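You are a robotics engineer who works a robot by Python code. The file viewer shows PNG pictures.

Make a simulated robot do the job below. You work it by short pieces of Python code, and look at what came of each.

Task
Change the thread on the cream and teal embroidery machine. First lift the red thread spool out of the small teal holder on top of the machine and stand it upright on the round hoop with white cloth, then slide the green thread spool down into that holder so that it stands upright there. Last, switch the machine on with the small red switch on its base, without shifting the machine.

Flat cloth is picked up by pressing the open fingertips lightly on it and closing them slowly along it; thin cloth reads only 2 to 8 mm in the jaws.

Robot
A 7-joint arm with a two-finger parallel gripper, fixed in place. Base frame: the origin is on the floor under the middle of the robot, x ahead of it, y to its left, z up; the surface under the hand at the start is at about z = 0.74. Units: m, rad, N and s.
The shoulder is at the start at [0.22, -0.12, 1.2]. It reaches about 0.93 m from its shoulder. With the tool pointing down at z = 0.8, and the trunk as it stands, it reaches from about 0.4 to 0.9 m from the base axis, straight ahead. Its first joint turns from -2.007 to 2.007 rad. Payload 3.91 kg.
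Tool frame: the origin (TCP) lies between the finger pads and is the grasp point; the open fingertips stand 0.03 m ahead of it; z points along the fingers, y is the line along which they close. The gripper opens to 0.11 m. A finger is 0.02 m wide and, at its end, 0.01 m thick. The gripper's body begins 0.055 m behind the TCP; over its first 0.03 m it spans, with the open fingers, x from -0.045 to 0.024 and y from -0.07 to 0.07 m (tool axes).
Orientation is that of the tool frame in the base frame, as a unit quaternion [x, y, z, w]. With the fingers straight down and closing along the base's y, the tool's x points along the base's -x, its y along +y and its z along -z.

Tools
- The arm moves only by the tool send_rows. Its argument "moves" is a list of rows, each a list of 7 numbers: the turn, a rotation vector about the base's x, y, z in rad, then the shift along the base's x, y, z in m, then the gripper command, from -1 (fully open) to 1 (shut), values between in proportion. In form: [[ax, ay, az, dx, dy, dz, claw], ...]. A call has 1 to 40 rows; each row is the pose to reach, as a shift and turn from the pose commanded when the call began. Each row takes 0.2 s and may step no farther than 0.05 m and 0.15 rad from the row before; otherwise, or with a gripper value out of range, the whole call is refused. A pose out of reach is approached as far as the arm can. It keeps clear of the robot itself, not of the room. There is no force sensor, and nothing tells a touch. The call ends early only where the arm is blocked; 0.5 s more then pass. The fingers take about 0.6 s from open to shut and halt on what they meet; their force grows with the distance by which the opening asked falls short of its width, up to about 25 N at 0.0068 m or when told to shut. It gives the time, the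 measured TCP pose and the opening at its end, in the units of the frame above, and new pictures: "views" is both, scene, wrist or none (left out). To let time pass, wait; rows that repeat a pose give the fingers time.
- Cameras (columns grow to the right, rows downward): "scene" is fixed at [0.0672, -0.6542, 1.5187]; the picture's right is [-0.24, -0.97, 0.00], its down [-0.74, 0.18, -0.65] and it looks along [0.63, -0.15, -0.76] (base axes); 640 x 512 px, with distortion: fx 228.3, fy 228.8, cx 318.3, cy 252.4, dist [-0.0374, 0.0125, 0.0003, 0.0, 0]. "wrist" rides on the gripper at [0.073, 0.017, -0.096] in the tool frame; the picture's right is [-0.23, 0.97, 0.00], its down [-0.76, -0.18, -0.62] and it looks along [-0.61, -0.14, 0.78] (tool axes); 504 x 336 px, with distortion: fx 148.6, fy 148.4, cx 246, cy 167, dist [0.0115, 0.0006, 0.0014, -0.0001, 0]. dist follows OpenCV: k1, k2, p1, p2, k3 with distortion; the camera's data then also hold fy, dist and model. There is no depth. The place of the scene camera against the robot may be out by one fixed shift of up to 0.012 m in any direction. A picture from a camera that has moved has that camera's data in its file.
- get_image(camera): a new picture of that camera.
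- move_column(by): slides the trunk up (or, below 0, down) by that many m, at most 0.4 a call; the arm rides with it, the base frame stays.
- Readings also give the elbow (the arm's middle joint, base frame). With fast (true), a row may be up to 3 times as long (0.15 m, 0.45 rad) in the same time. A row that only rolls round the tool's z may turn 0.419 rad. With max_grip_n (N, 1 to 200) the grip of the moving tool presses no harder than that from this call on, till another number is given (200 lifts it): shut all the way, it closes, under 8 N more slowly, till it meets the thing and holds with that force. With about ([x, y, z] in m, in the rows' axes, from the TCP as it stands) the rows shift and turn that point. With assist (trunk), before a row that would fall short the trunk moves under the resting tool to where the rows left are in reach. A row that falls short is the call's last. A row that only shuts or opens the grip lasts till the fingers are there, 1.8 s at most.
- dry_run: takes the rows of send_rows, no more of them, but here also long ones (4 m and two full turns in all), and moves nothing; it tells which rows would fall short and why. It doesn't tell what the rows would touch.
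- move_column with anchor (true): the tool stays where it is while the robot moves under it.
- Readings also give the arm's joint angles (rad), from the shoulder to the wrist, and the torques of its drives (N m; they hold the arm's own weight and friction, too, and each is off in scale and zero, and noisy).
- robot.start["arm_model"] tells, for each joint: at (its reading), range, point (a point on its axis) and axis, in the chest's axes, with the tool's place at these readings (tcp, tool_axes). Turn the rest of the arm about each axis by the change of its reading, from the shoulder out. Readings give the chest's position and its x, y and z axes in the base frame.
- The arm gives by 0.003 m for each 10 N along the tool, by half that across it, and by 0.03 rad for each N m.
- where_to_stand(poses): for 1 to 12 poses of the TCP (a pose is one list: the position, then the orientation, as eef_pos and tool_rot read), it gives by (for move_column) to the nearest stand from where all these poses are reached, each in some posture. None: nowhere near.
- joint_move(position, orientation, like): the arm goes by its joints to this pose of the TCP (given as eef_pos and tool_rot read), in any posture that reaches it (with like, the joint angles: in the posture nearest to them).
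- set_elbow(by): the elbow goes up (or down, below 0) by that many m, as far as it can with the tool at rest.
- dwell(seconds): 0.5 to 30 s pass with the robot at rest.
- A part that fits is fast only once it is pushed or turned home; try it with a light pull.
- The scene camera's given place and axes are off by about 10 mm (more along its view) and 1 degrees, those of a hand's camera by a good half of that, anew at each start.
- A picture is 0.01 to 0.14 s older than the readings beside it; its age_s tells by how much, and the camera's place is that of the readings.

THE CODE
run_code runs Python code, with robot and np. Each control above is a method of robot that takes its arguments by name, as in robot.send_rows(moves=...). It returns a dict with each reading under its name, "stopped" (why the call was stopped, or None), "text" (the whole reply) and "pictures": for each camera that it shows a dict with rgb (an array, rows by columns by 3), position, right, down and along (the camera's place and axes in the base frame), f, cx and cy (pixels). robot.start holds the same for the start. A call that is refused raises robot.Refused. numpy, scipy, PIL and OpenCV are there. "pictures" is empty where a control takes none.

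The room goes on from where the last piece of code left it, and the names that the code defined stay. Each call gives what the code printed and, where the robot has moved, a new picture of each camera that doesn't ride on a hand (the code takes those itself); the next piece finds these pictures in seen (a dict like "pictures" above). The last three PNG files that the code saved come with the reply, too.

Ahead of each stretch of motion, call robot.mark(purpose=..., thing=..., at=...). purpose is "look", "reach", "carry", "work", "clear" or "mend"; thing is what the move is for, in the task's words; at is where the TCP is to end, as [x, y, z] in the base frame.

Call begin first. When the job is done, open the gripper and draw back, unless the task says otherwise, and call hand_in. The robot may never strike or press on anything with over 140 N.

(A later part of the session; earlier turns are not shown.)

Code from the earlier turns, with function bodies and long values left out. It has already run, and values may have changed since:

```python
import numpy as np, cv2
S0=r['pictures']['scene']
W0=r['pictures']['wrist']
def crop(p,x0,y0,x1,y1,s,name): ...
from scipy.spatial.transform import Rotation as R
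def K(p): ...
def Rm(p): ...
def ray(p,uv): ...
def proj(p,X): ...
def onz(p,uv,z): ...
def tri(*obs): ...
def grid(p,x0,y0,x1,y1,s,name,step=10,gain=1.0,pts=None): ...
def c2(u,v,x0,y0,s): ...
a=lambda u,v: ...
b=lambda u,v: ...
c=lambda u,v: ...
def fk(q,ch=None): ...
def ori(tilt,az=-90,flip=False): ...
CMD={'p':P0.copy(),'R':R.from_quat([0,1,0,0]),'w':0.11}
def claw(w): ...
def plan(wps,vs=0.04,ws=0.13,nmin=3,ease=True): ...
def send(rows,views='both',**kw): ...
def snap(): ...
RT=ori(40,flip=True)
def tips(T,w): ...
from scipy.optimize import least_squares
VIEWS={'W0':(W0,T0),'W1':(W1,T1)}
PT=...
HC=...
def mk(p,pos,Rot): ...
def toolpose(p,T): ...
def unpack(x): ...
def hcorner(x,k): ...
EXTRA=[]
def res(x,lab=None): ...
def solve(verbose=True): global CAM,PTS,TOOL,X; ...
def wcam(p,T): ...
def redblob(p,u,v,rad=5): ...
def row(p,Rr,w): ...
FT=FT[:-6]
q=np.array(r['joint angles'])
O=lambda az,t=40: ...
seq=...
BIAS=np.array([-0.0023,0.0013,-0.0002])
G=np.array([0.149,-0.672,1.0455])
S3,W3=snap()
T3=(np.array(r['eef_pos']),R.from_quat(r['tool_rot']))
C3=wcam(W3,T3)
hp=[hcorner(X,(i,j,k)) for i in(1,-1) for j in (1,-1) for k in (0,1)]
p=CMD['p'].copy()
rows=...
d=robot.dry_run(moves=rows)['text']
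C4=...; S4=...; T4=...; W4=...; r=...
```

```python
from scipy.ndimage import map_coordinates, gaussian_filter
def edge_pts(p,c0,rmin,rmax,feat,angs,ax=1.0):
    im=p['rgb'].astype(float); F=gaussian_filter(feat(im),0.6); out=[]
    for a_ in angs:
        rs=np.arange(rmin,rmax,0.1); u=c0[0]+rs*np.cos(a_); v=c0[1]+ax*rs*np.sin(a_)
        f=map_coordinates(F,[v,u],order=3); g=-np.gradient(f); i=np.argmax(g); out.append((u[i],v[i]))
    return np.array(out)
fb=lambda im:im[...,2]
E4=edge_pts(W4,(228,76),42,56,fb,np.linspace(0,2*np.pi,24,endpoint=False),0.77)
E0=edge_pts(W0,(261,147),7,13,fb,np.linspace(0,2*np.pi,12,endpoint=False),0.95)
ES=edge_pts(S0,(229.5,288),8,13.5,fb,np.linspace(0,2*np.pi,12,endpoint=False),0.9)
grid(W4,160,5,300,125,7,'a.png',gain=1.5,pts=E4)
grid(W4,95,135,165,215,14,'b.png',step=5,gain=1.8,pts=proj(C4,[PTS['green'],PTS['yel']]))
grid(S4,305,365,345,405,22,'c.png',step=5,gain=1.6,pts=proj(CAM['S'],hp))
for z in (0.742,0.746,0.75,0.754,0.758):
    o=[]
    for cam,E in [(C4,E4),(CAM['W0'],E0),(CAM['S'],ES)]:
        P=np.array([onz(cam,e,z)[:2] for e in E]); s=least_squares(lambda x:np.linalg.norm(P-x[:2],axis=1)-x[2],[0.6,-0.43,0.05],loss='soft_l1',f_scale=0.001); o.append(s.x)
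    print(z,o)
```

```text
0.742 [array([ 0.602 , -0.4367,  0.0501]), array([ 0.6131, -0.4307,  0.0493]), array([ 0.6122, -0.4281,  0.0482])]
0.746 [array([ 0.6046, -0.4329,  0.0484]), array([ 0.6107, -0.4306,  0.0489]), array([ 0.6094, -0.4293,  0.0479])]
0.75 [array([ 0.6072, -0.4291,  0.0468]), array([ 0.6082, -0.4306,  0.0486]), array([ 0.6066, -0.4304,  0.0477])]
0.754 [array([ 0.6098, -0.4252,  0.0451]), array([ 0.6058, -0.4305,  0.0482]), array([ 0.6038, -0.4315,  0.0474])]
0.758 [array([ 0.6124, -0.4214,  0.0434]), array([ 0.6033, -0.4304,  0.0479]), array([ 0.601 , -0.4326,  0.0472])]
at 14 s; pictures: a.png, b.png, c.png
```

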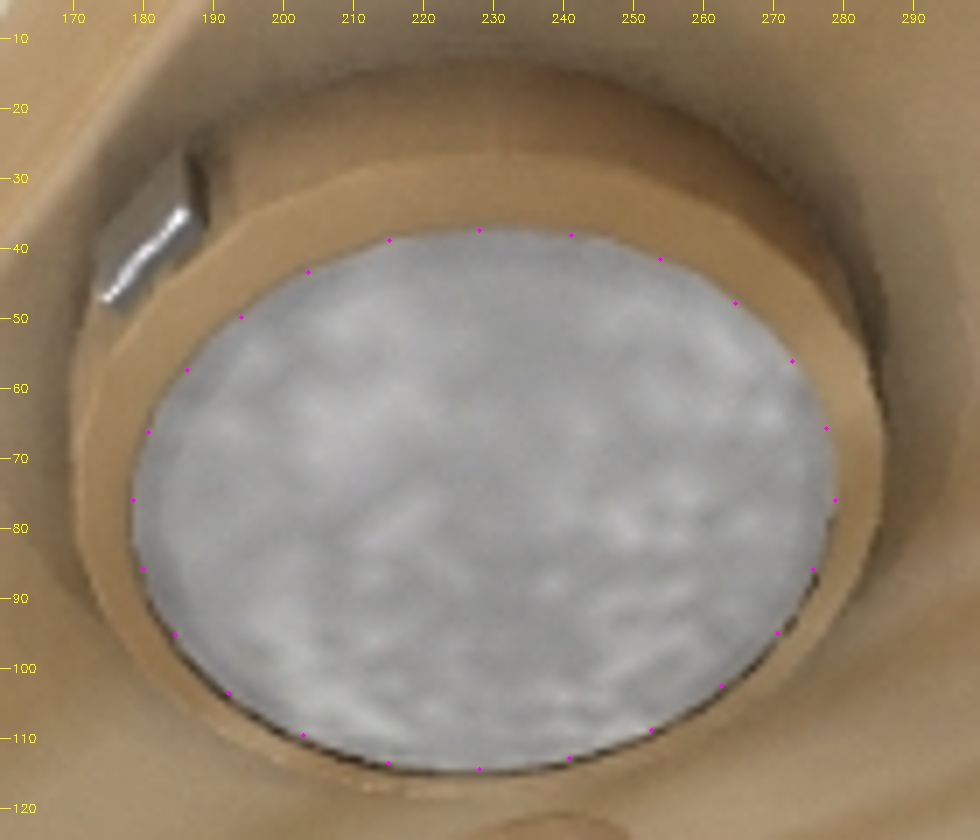

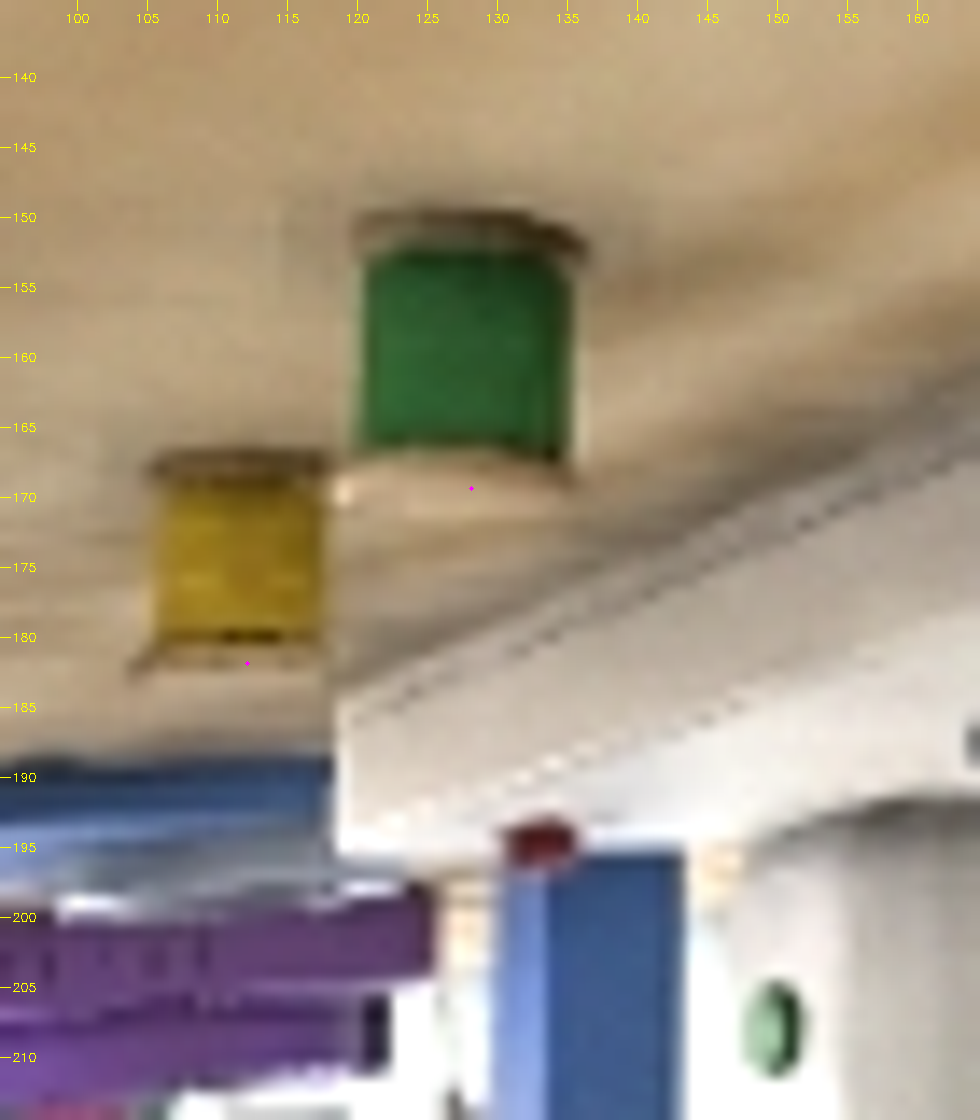

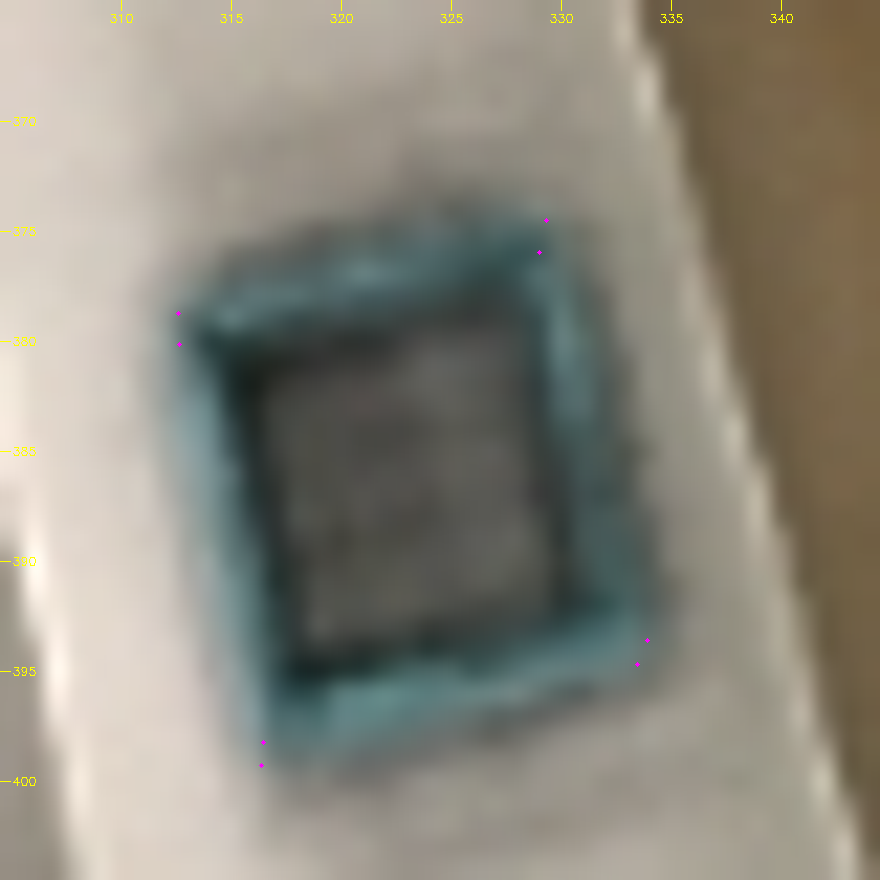

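```python
VIEWS['W3']=(W3,T3); VIEWS['W4']=(W4,T4)
for k,uv in {(1,1,1):(254.3,129.2),(-1,1,1):(212.8,137.8),(1,1,0):(252.0,114.8),(-1,1,0):(211.2,123.7)}.items(): HC[k]['W3']=uv
PT['green']['W4']=(127.2,169.6); PT['yel']['W4']=(111.0,182.2)
PT['sw']={'S':(267.6,448.8),'W4':(133.2,195.6)}
def cloth(x,cams,tools,pts):
    c_=pts['white']; o=[];D=[]
    for v,E,sd in [('W4',E4[::2],0.0006),('W0',E0[::2],0.002),('S',ES[::2],0.002)]:
        for e in E: D.append((np.linalg.norm(onz(cams[v],e,c_[2])[:2]-c_[:2]),sd))
    D=np.array(D); m=np.average(D[:,0],weights=1/D[:,1]**2); return (D[:,0]-m)/D[:,1]
EXTRA.append(cloth)
solve()
def circ(c_,rad,n=24): a_=np.linspace(0,2*np.pi,n,endpoint=False); return np.array(c_)+rad*np.c_[np.cos(a_),np.sin(a_),0*a_]
top3=onz(CAM['W3'],(241.3,163.2),PTS['red'][2]); print('top3',top3,TOOL['W3'][0])
top3[:2]=[TOOL['W3'][0][0],PTS['red'][1]]
tt=TOOL['W3'][1].inv().apply(top3-TOOL['W3'][0]); top4=TOOL['W4'][0]+TOOL['W4'][1].apply(tt); print(tt,top4,TOOL['W4'][0])
grid(W4,210,112,270,175,16,'a.png',step=5,gain=1.6,pts=proj(CAM['W4'],np.r_[circ(top4,.0125),circ(top4-[0,0,.034],.0125)]))
```

```text
cost 24.597159596752526 scene [-0.0016  0.0069  0.0054 -0.0028  0.0093 -0.0104] wrist [ 0.0015  0.0037  0.0039  0.0023  0.0068 -0.0039] 
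holder [ 0.1491 -0.6844  1.0145  1.0015  0.0174 -0.0081] sd [0.0004 0.0013 0.0014 0.0014 0.0002 0.0084] tip [0.028  0.0095]
pinA [ 0.3881 -0.9012  1.1243]
pinB [ 0.5311 -0.8992  1.1244]
pc1 [ 0.3798 -0.9038  1.0249]
pc2 [ 0.5427 -0.906   1.024 ]
zf1 [ 0.2775 -0.674   0.9997]
zf2 [ 0.2771 -0.698   1.0002]
white [ 0.6072 -0.4292  0.75  ]
blue [ 0.4564 -0.6015  0.7509]
green [ 0.3565 -0.4284  0.7758]
yel [ 0.2296 -0.4401  0.7753]
pl1 [ 0.3392 -0.5647  0.7851]
pl2 [ 0.2221 -0.561   0.7905]
red [ 0.1492 -0.6842  1.0354]
sw [ 0.0839 -0.5345  0.7925]
[('(1, 1, 1)W0', [1.7, 1.06]), ('ftSW1', [0.07, 1.79]), ('extra', [1.1, 0.0, -0.36, -0.78, -0.46, 0.44, 0.64, -0.4, -0.55, -0.9, -0.59, -0.02, 0.62, 0.93, 2.55, -0.5, 0.09, 1.47, -0.14, 0.08, 0.59, 0.19, 0.46, -0.1])]
top3 [ 0.1494 -0.6859  1.0354] [ 0.1501 -0.6733  1.0454]
[-0.0019 -0.0001  0.0147] [ 0.6068 -0.4304  0.8277] [ 0.6114 -0.4206  0.8378]
at 14 s; pictures: a.png
```

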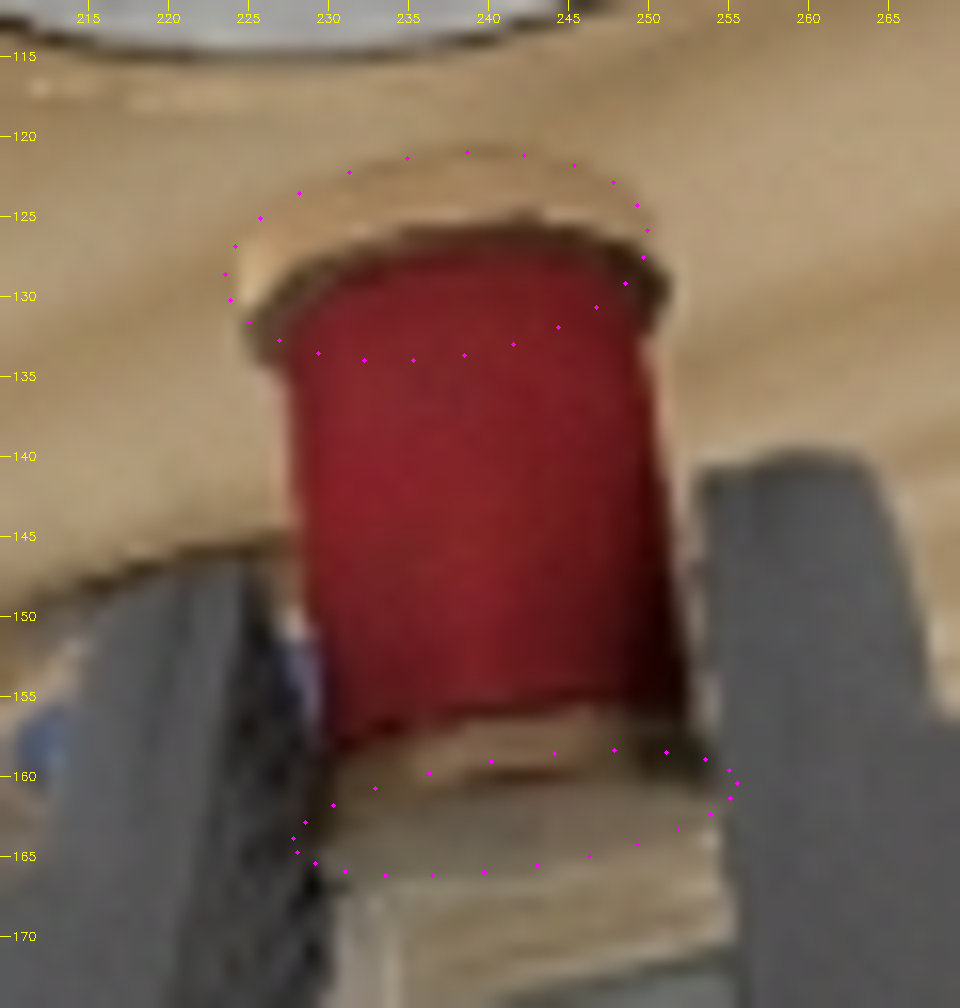

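```python
rows=plan([(CMD['p']+[0,0.0005,-0.044],CMD['R'],0)],vs=0.012)
r=send(rows)
S5,W5=snap(); T5=(np.array(r['eef_pos']),R.from_quat(r['tool_rot'])); C5=wcam(W5,T5); tp5=toolpose(W5,T5); print(tp5[0])
top5=tp5[0]+tp5[1].apply(tt); print(top5)
grid(W5,160,80,310,190,7,'a.png',gain=1.6,pts=proj(C5,np.r_[circ(PTS['white'],.047,36),circ(top5-[0,0,.034],.0125,12)]))
```

```text
rows 6 stopped None t 16.0 pos [0.6145, -0.4205, 0.7956] err [0.0002 0.0003 0.0014] rot err [0.0031 0.003  0.0088] open 0.025
q [0.072, 1.328, -0.401, 1.663, 2.423, -0.443, -0.656] tau [0.6, -18.56, -3.05, -2.0, -0.04, -0.15, -0.01] elbow [0.5961, -0.161, 1.257] chest [0.2214, -0.0001, 1.1983]
[ 0.6133 -0.4209  0.796 ]
[ 0.6086 -0.4307  0.786 ]
at 16 s; pictures: scene, a.png
```

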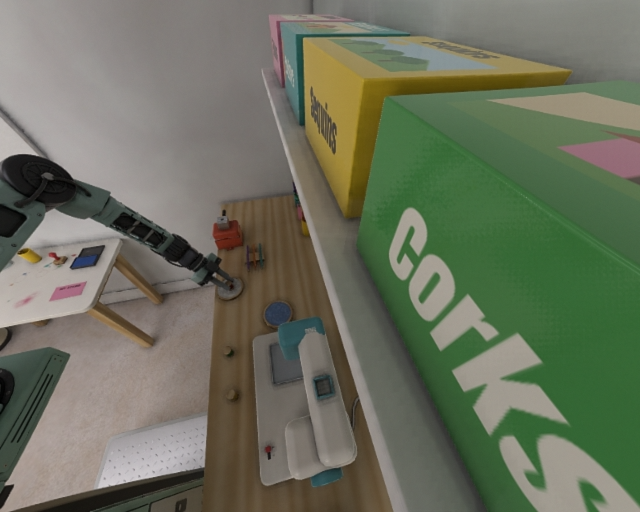

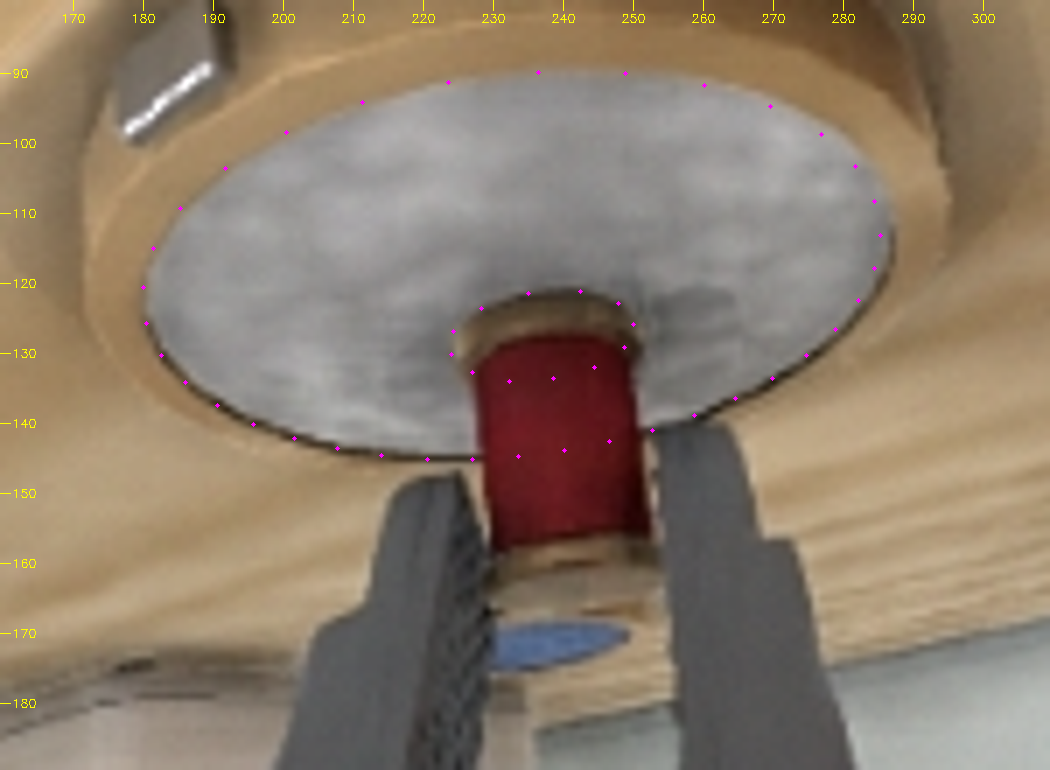

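```python
robot.mark(purpose='clear',thing='red thread spool',at=[0.626,-0.392,0.835])
r=send([[0,0,0,0,0,0,claw(0.055)]],views='none')
zt=CMD['R'].apply([0,0,1]); p=CMD['p'].copy()
RG=O(-125); hG=np.array([np.cos(np.radians(-125)),np.sin(np.radians(-125)),0])
GG=PTS['green']-0.011*hG+[0,0,0.0105]; print(GG)
pre=GG-0.03*RG.apply([0,0,1])
rows=plan([(p-0.045*zt+[-0.008,0,0.004],CMD['R'],0.055),((0.52,-0.385,0.85),O(-120),0.055),(pre-BIAS,RG,0.055)],vs=0.04)
d=robot.dry_run(moves=rows)['text']; print(len(rows),d); print(np.array(rows)[:,3:6]+p)
if 'every row' in d:
    robot.mark(purpose='reach',thing='green thread spool',at=[float(v) for v in GG])
    r=send(rows)
    S6,W6=snap(); T6=(np.array(r['eef_pos']),R.from_quat(r['tool_rot'])); C6=wcam(W6,T6); print(toolpose(W6,T6)[0])
    crop(W6,0,0,504,336,2,'a.png')
    grid(W6,205,95,280,170,14,'b.png',step=5,gain=1.6,pts=proj(C6,np.r_[circ(PTS['green'],.0125,12),circ(PTS['green']-[0,0,.034],.0125,12)]))
    grid(S6,200,260,260,320,14,'c.png',step=5,gain=1.6)
```

```text
rows 1 stopped None t 16.9 pos [0.6131, -0.4202, 0.7949] err [-0.0012  0.0006  0.0007] rot err [ 0.0041  0.0034 -0.0021] open 0.0549
q [0.075, 1.33, -0.398, 1.66, 2.428, -0.45, -0.654] tau [-0.09, -21.16, -4.4, -1.85, -0.16, -0.67, 0.0] elbow [0.5995, -0.164, 1.2567] chest [0.2216, -0.0003, 1.1981]
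[ 0.3628 -0.4194  0.7863]
12 every row is in reach
[[ 0.6156 -0.4168  0.8   ]
 [ 0.6179 -0.4054  0.8165]
 [ 0.6183 -0.3941  0.8336]
 [ 0.5975 -0.3891  0.8424]
 [ 0.557  -0.386   0.8481]
 [ 0.5182 -0.385   0.85  ]
 [ 0.4862 -0.386   0.8478]
 [ 0.4545 -0.389   0.8417]
 [ 0.4229 -0.3939  0.8316]
 [ 0.3969 -0.3995  0.8204]
 [ 0.3813 -0.4035  0.8123]
 [ 0.3762 -0.4049  0.8095]]
rows 12 stopped None t 19.6 pos [0.374, -0.4053, 0.8102] err [-0.0022 -0.0004  0.0007] rot err [-0.0009  0.002   0.0069] open 0.0549
q [-0.176, 1.55, -0.735, 2.283, 2.466, 0.276, -0.367] tau [-0.24, -14.69, -6.44, 3.58, 0.18, -0.7, -0.02] elbow [0.6026, -0.0799, 1.1811] chest [0.2225, -0.0017, 1.2008]
[ 0.3734 -0.4053  0.8106]
at 20 s; pictures: scene, a.png, b.png, c.png
```

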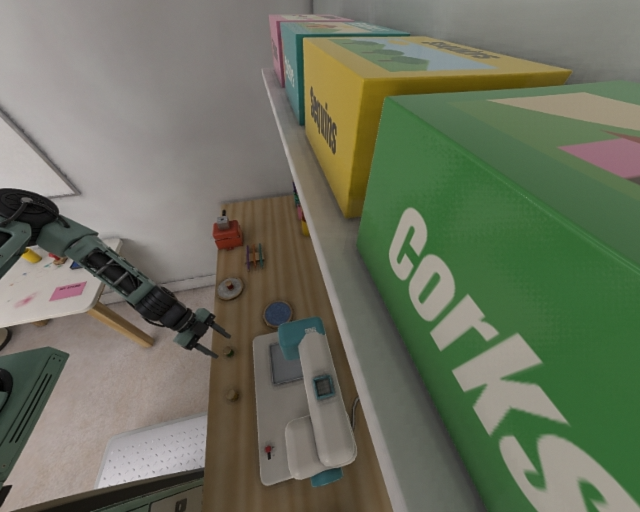

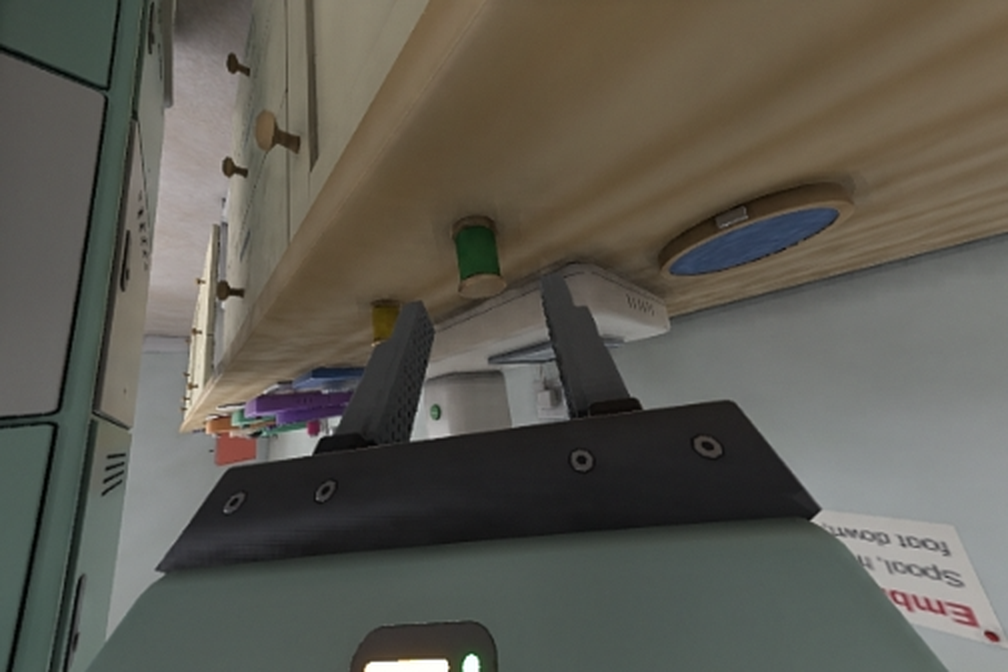

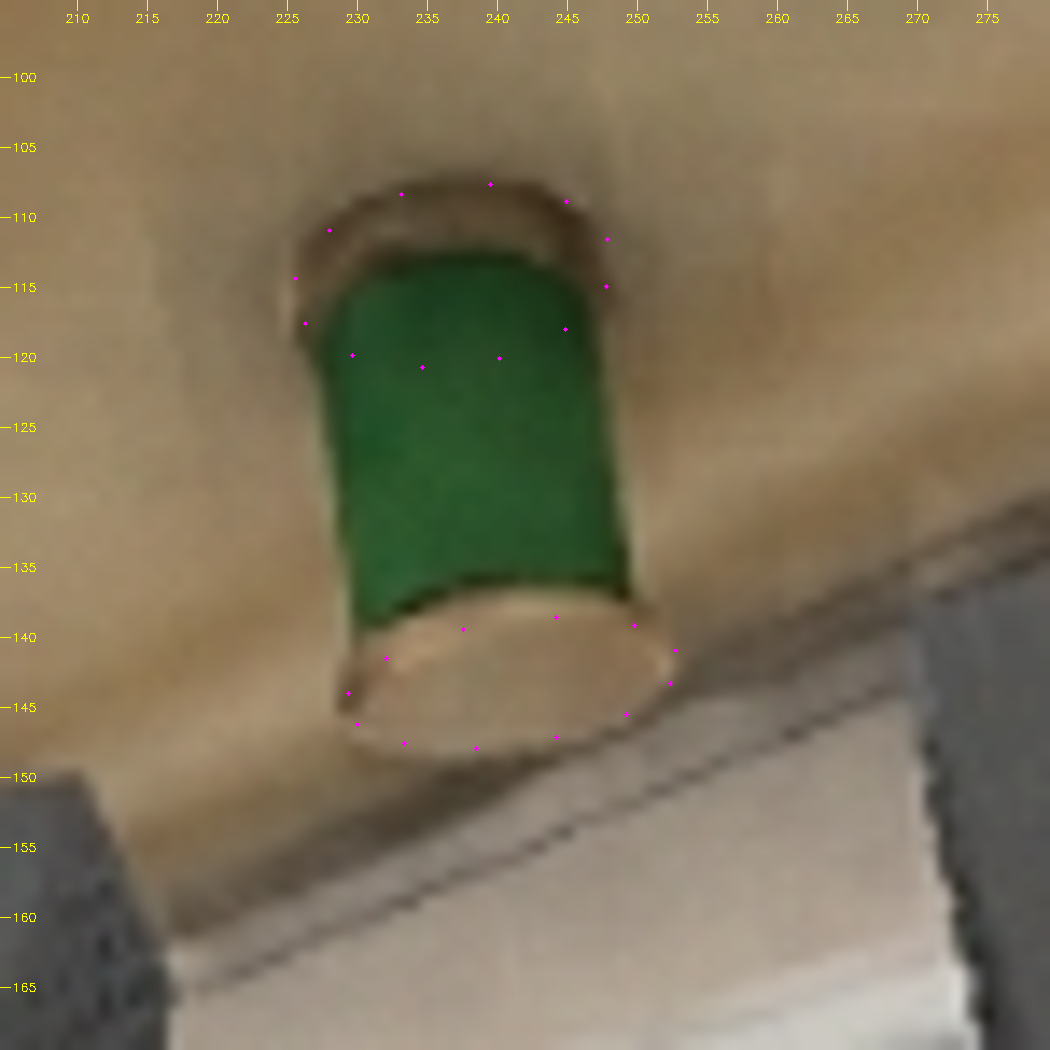

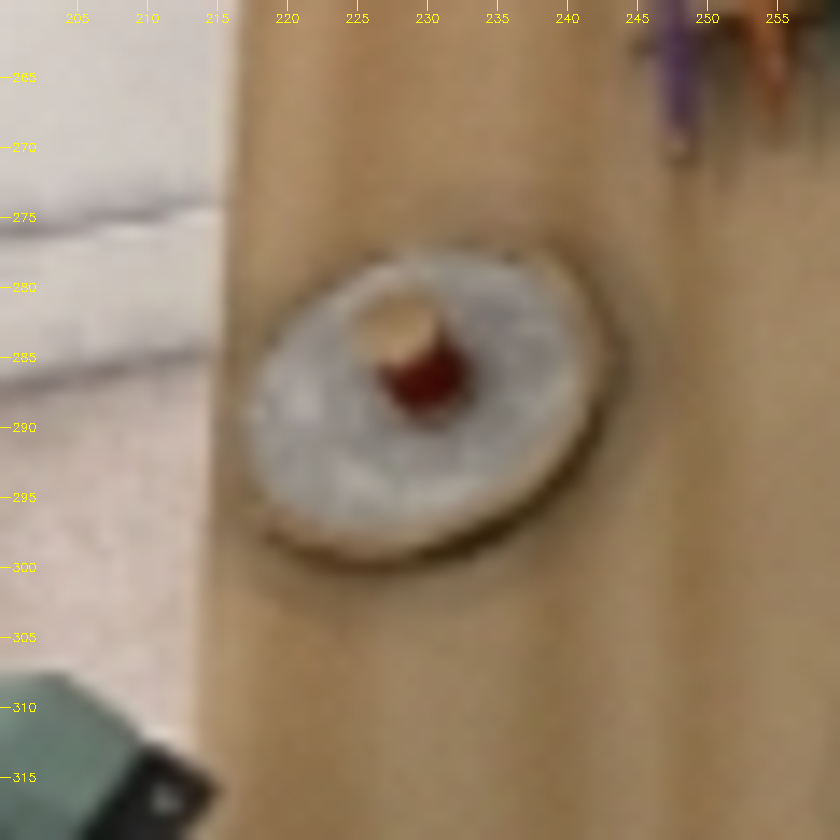

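```python
VIEWS['W6']=(W6,T6)
PT['green']['W6']=(240.8,143.9)
PT['pinB']['W6']=redblob(W6,495,318,4)
FT+=[('W6','W6',.055,1,-1,(210.3,149.6)),('W6','W6',.055,-1,-1,(217.2,165.6))]
solve(False)
GG=PTS['green']-0.011*hG+[0,0,0.0103]; BIAS=np.array([-0.002,0.0002,0.0004]); print(GG,TOOL['W6'][0]-CMD['p'])
rows=plan([(GG-BIAS,RG,0.055)],vs=0.012)
rows+=[rows[-1][:6]+[1.0]]
r=send(rows,max_grip_n=15)
S7,W7=snap(); T7=(np.array(r['eef_pos']),R.from_quat(r['tool_rot'])); C7=wcam(W7,T7); print(toolpose(W7,T7)[0])
grid(W7,210,112,270,175,16,'a.png',step=5,gain=1.8,pts=proj(C7,np.r_[circ(PTS['green'],.0125,12),circ(PTS['green']-[0,0,.034],.0125,12)]))
crop(W7,0,0,504,336,2,'b.png')
```

```text
cost 26.032156491179006 scene [-0.0017  0.0073  0.0055 -0.0024  0.0092 -0.0098] wrist [ 0.0015  0.0037  0.0032  0.0017  0.0074 -0.0034] 
holder [ 0.1492 -0.6838  1.0152  1.0023  0.0174 -0.0081] sd [0.0004 0.0012 0.0013 0.0013 0.0002 0.0084] tip [0.0272 0.0096]
pinA [ 0.3875 -0.8995  1.1253]
pinB [ 0.529  -0.8963  1.1255]
pc1 [ 0.3793 -0.9021  1.0261]
pc2 [ 0.5418 -0.9044  1.0253]
zf1 [ 0.2775 -0.6734  1.0006]
zf2 [ 0.2771 -0.6975  1.001 ]
white [ 0.6075 -0.4289  0.7507]
blue [ 0.4565 -0.601   0.7516]
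green [ 0.3565 -0.4281  0.7765]
yel [ 0.2298 -0.4398  0.776 ]
pl1 [ 0.3393 -0.5643  0.7859]
pl2 [ 0.2223 -0.5606  0.7912]
red [ 0.1493 -0.6837  1.0361]
sw [ 0.0842 -0.5341  0.7933]
[ 0.3628 -0.4191  0.7868] [-0.0026 -0.0004  0.0011]
rows 5 stopped None t 22.5 pos [0.3637, -0.4179, 0.7881] err [-0.0011  0.0014  0.0017] rot err [ 0.0044 -0.0031  0.0016] open 0.0242
q [-0.134, 1.625, -0.724, 2.231, 2.531, 0.304, -0.408] tau [-0.15, -15.26, -6.38, 3.61, 0.1, -0.83, 0.0] elbow [0.596, -0.0939, 1.1541] chest [0.222, -0.0, 1.2032]
[ 0.3629 -0.4185  0.7878]
at 23 s; pictures: scene, a.png, b.png
```

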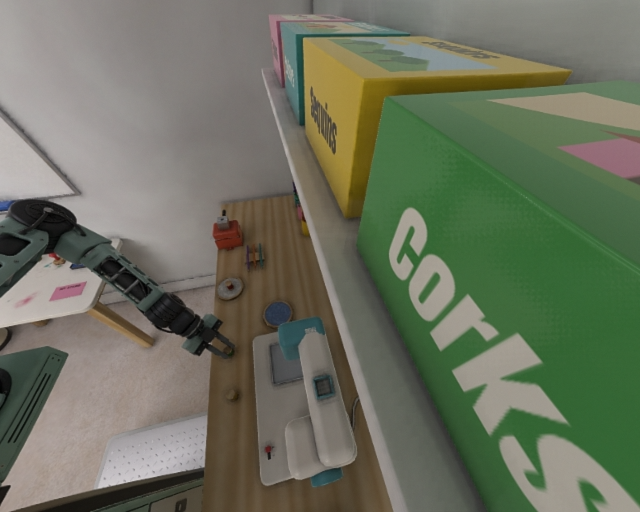

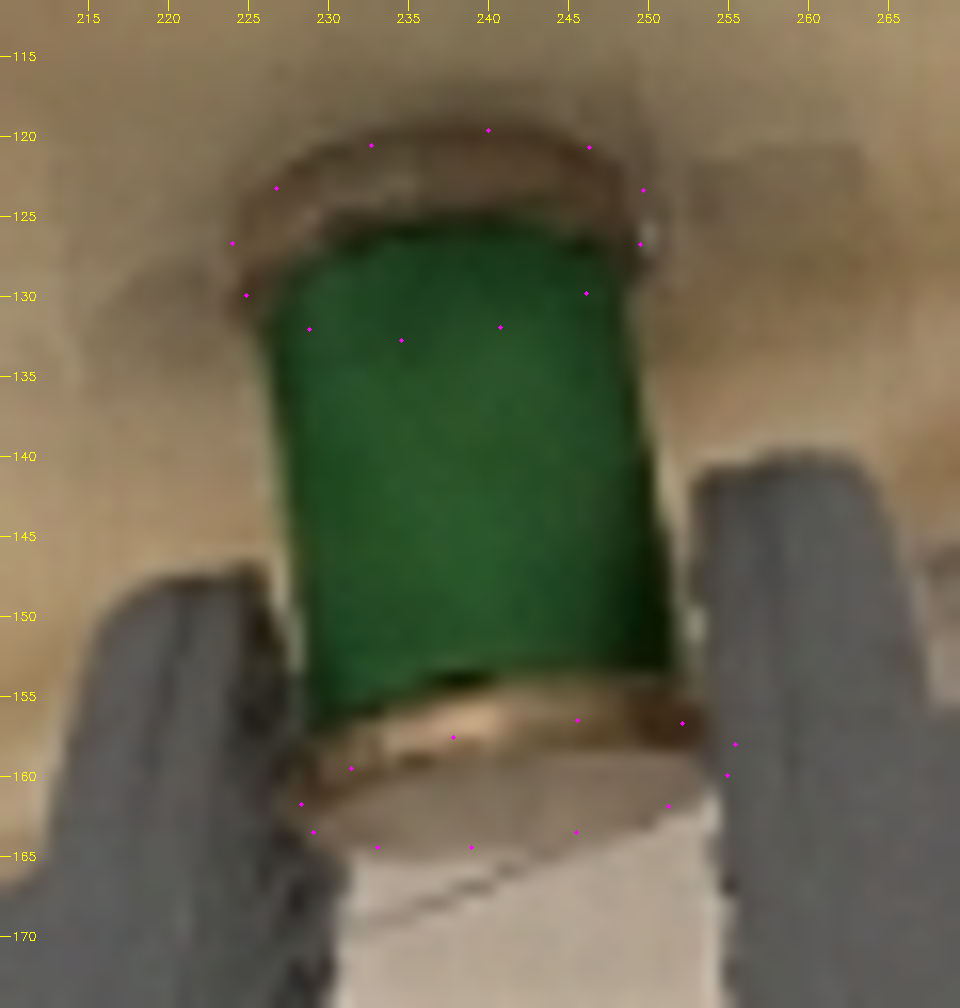

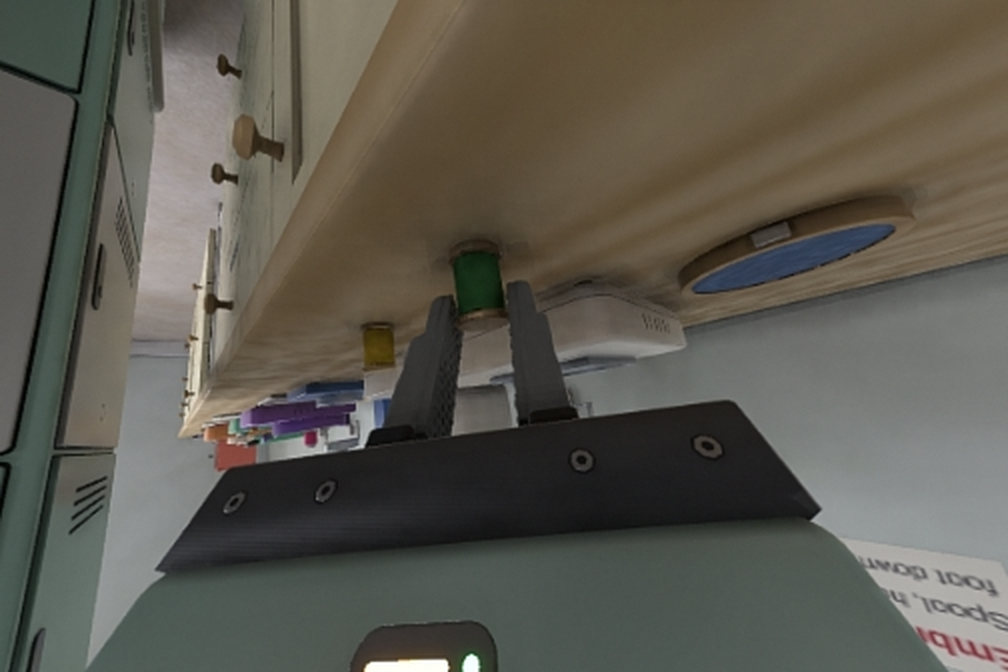

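```python
for uv in [(278,327),(280,345),(298,345),(322,318)]: print('head',onz(CAM['S'],uv,0.995))
for uv in [(285,430),(291,476),(309,415)]: print('pillar',onz(CAM['S'],uv,0.95),onz(CAM['S'],uv,0.98))
for uv in [(253,342),(262,484)]: print('base',onz(CAM['S'],uv,0.78))
p=CMD['p'].copy(); BIAS=np.array([-0.0018,0.0007,0.0])
HOV=np.array([0.1492,-0.6838+0.0112,1.070])
wp=[(p+[0,-0.002,0.035],RG,0),((0.345,-0.485,0.93),O(-122),0),((0.275,-0.555,1.055),O(-110),0),((0.19,-0.63,1.088),O(-96),0),(HOV-BIAS,RT,0)]
rows=plan(wp,vs=0.04); print(len(rows)); print(np.array(rows)[:,3:6]+p)
print(robot.dry_run(moves=rows)['text'])
```

```text
head [ 0.2985 -0.6114  0.995 ]
head [ 0.2553 -0.6105  0.995 ]
head [ 0.246  -0.6503  0.995 ]
head [ 0.2968 -0.7194  0.995 ]
pillar [ 0.1014 -0.5947  0.95  ] [ 0.0995 -0.5974  0.98  ]
pillar [ 0.032  -0.5954  0.95  ] [ 0.0337 -0.5981  0.98  ]
pillar [ 0.1148 -0.6468  0.95  ] [ 0.1122 -0.6468  0.98  ]
base [ 0.3615 -0.5122  0.78  ]
base [ 0.0245 -0.5125  0.78  ]
16
[[ 0.3648 -0.4194  0.7931]
 [ 0.3648 -0.4205  0.8125]
 [ 0.3639 -0.4265  0.8423]
 [ 0.3589 -0.4457  0.8756]
 [ 0.3512 -0.4699  0.9075]
 [ 0.3423 -0.4901  0.9393]
 [ 0.3295 -0.5066  0.9737]
 [ 0.3125 -0.5224  1.008 ]
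 [ 0.2929 -0.539   1.0374]
 [ 0.2717 -0.5581  1.0573]
 [ 0.2455 -0.5808  1.0724]
 [ 0.2158 -0.6061  1.0839]
 [ 0.1878 -0.6323  1.0879]
 [ 0.1669 -0.6547  1.0811]
 [ 0.1549 -0.6686  1.0731]
 [ 0.151  -0.6733  1.07  ]]
every row is in reach
at 23 s; pictures: scene
```

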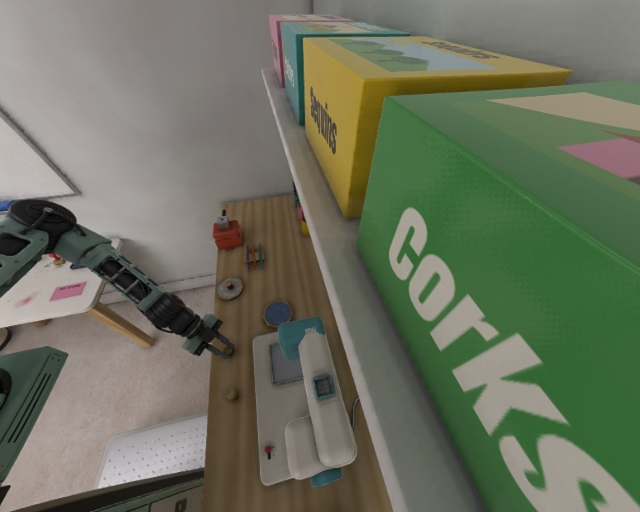

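```python
robot.mark(purpose='carry',thing='green thread spool into the teal holder',at=[0.149,-0.673,1.047])
r=send(rows)
S8,W8=snap(); T8=(np.array(r['eef_pos']),R.from_quat(r['tool_rot'])); C8=wcam(W8,T8); tp8=toolpose(W8,T8); print(tp8[0])
tp7=toolpose(W7,T7); tg=tp7[1].inv().apply(PTS['green']-tp7[0]); print('tg',tg,'tt',tt); tg[1]=0
top8=tp8[0]+tp8[1].apply(tg); bot8=top8+(tp8[1]*tp7[1].inv()).apply([0,0,-0.034]); print(top8,bot8,X[12:16])
hp=[hcorner(X,(i,j,k)) for i in(1,-1) for j in (1,-1) for k in (0,1)]
grid(W8,200,85,280,175,12,'a.png',step=5,gain=1.6,pts=proj(C8,np.r_[hp,circ(bot8,.0125,12)]))
grid(S8,290,350,350,415,14,'b.png',step=5,gain=1.6,pts=proj(CAM['S'],circ(top8,.0125,12)))
```

```text
rows 16 stopped None t 26.8 pos [0.1506, -0.6721, 1.0715] err [-0.0004  0.0012  0.0015] rot err [-0.0004  0.0041  0.003 ] open 0.0242
q [0.792, 1.213, -1.4, 2.101, 2.08, 1.124, -1.548] tau [-0.36, -16.7, -8.91, -2.56, 0.7, -0.16, -0.01] elbow [0.446, -0.3995, 1.3255] chest [0.22, -0.0015, 1.198]
[ 0.1498 -0.6723  1.0714]
tg [-0.0016  0.0003  0.0161] tt [-0.0019 -0.0001  0.0147]
[ 0.1497 -0.6839  1.0601] [ 0.1496 -0.684   1.0261] [ 0.1492 -0.6838  1.0152  1.0023]
at 27 s; pictures: scene, a.png, b.png
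```

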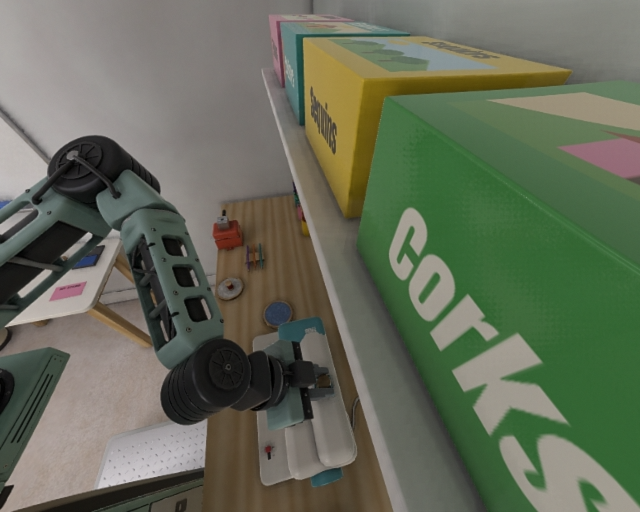

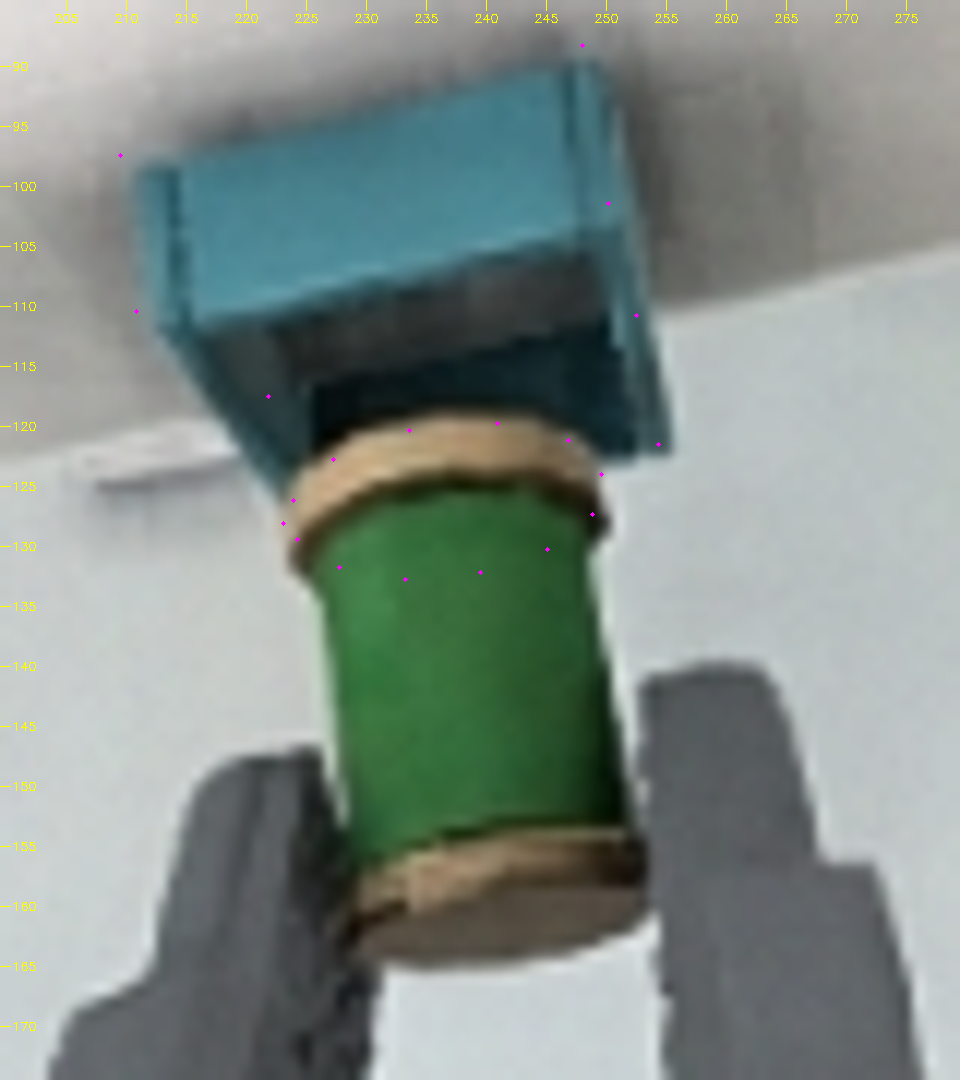

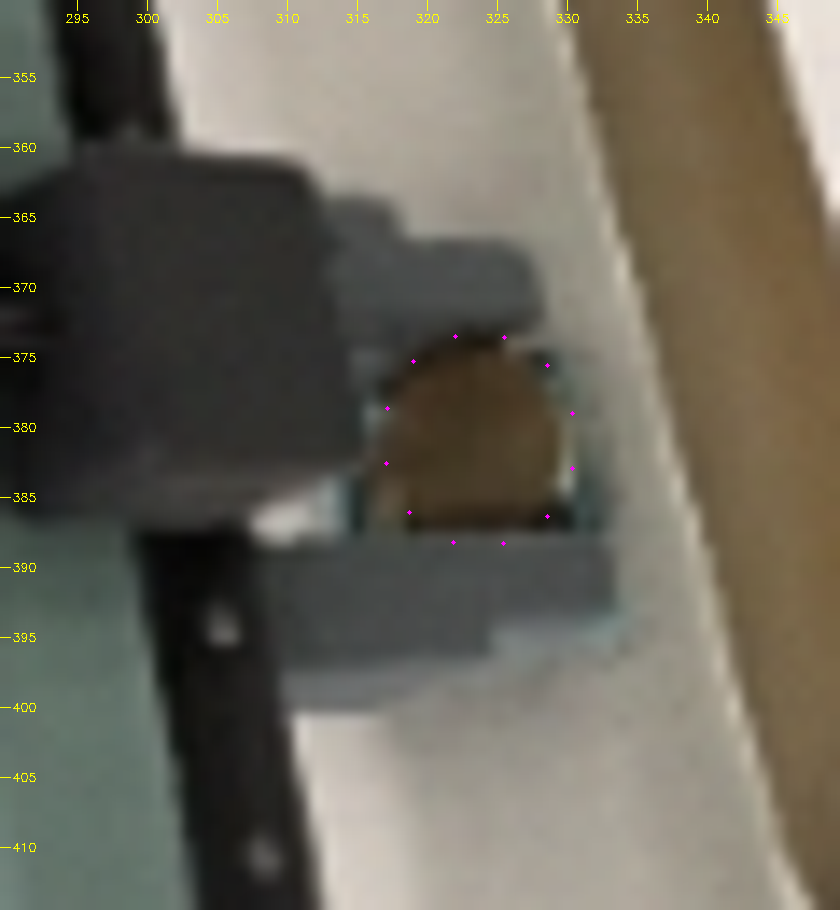

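```python
VIEWS['W8']=(W8,T8)
for k,uv in {(1,1,1):(251.5,102.6),(1,-1,1):(255.7,122.4),(-1,1,1):(212.2,111.6),(1,1,0):(249.4,89.3),(-1,1,0):(210.6,98.6)}.items(): HC[k]['W8']=uv
PT['pinA']['W8']=redblob(W8,*[int(round(v)) for v in proj(C8,PTS['pinA'])[0]],5)
PT['pinB']['W8']=redblob(W8,*[int(round(v)) for v in proj(C8,PTS['pinB'])[0]],5)
solve()
t8=TOOL['W8']; print(t8[0],t8[0]-CMD['p'])
top8=t8[0]+t8[1].apply(tg); bot8=top8+(t8[1]*tp7[1].inv()).apply([0,0,-0.034]); print(top8,bot8,X[12:16])
print('seen top',onz(CAM['S'],(323.3,381.0),top8[2]))
hp=[hcorner(X,(i,j,k)) for i in(1,-1) for j in (1,-1) for k in (0,1)]
grid(W8,200,85,280,175,12,'a.png',step=5,gain=1.6,pts=proj(CAM['W8'],np.r_[hp,circ(np.r_[bot8[:2],X[14]],.0125,24)]))
```

```text
cost 28.429267567295348 scene [-0.0015  0.0072  0.0056 -0.0023  0.0089 -0.0102] wrist [ 0.0016  0.0036  0.0031  0.0014  0.0079 -0.0037] 
holder [ 0.1494 -0.6839  1.0155  1.0025  0.0174 -0.006 ] sd [0.0004 0.0012 0.0013 0.0013 0.0001 0.0074] tip [0.027  0.0096]
pinA [ 0.3877 -0.899   1.1256]
pinB [ 0.5293 -0.8961  1.1258]
pc1 [ 0.3796 -0.9018  1.0265]
pc2 [ 0.542  -0.9041  1.0256]
zf1 [ 0.2777 -0.6733  1.0008]
zf2 [ 0.2773 -0.6974  1.0012]
white [ 0.6075 -0.4287  0.7509]
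blue [ 0.4567 -0.6009  0.7517]
green [ 0.3566 -0.428   0.7766]
yel [ 0.2299 -0.4398  0.7762]
pl1 [ 0.3395 -0.5642  0.786 ]
pl2 [ 0.2224 -0.5606  0.7914]
red [ 0.1495 -0.6837  1.0363]
sw [ 0.0844 -0.5342  0.7936]
[('prior', [-0.17, 0.8, 0.62, -0.19, 0.74, -0.85, 0.39, 0.9, 0.77, 0.2, 1.13, -0.53, -1.98, -0.41]), ('poseW8', [-1.3, 0.56, -1.54, 0.12, 0.11, -0.16]), ('(1, 1, 1)W0', [1.64, 1.03]), ('ftSW1', [0.03, 1.89]), ('ftSW1', [-0.3, 1.53]), ('extra', [1.05, -0.02, -0.32, -0.74, -0.48, 0.39, 0.62, -0.38, -0.51, -0.87, -0.59, -0.05, 0.68, 1.01, 2.58, -0.53, 0.07, 1.47, -0.12, 0.11, 0.59, 0.17, 0.44, -0.11])]
[ 0.1491 -0.6721  1.0706] [-0.0019  0.0012  0.0006]
[ 0.1491 -0.6836  1.0593] [ 0.149  -0.6837  1.0253] [ 0.1494 -0.6839  1.0155  1.0025]
seen top [ 0.15   -0.6831  1.0593]
at 27 s; pictures: a.png
```

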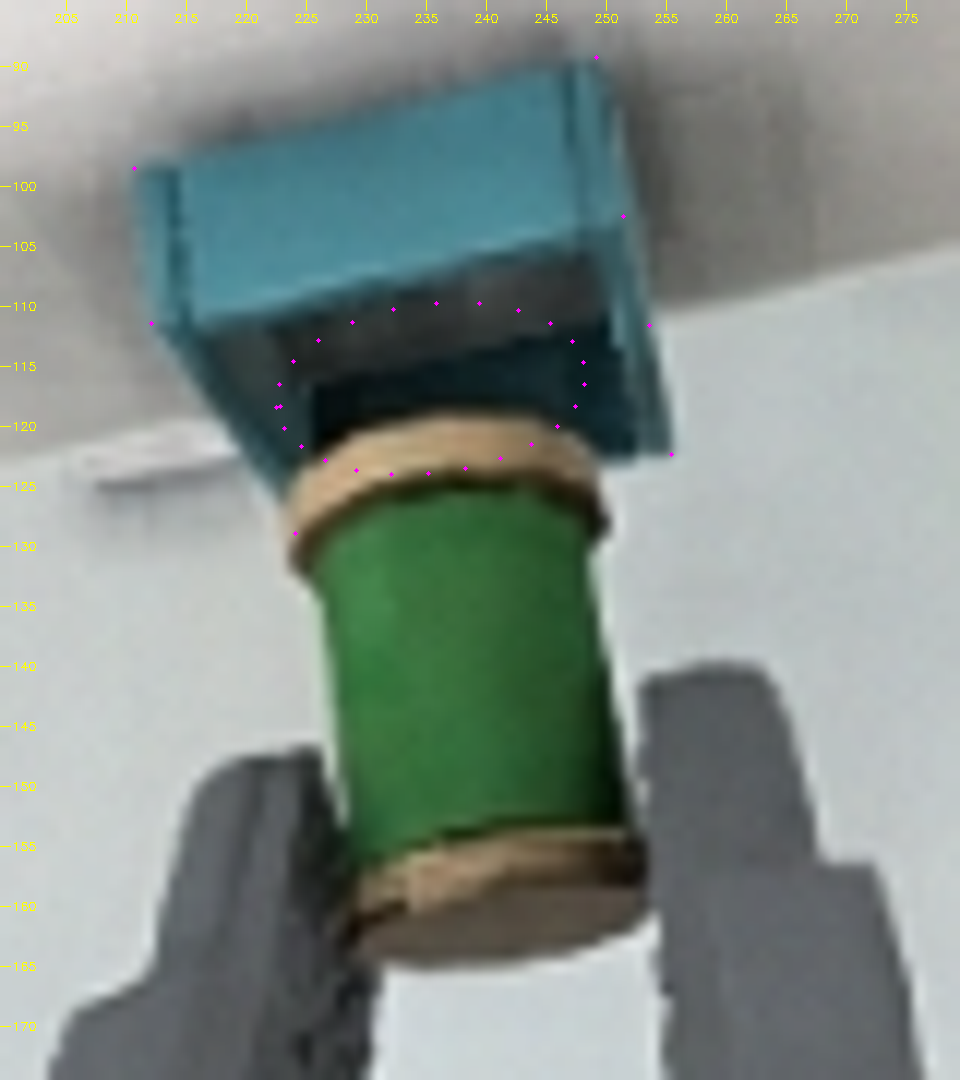

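```python
rows=plan([(CMD['p']+[0.0003,-0.0005,-0.0232],CMD['R'],0)],vs=0.006)
r=send(rows)
S9,W9=snap(); T9=(np.array(r['eef_pos']),R.from_quat(r['tool_rot'])); C9=wcam(W9,T9); tp9=toolpose(W9,T9); print(tp9[0],tp9[0]+tp9[1].apply(tg))
grid(W9,205,105,285,190,12,'a.png',step=5,gain=1.5,pts=proj(C9,hp+[PTS['red']]))
grid(S9,285,345,355,425,12,'b.png',step=5,gain=1.6)
```

```text
rows 6 stopped None t 28.2 pos [0.1517, -0.6729, 1.0478] err [0.0004 0.0009 0.001 ] rot err [-0.0004  0.0041  0.003 ] open 0.0242
q [0.805, 1.248, -1.354, 2.101, 2.142, 1.117, -1.578] tau [0.79, -16.1, -8.16, -1.4, 0.62, -0.12, -0.11] elbow [0.4475, -0.4089, 1.3116] chest [0.22, -0.0014, 1.1981]
[ 0.1509 -0.673   1.0476] [ 0.1508 -0.6846  1.0363]
at 28 s; pictures: scene, a.png, b.png
```

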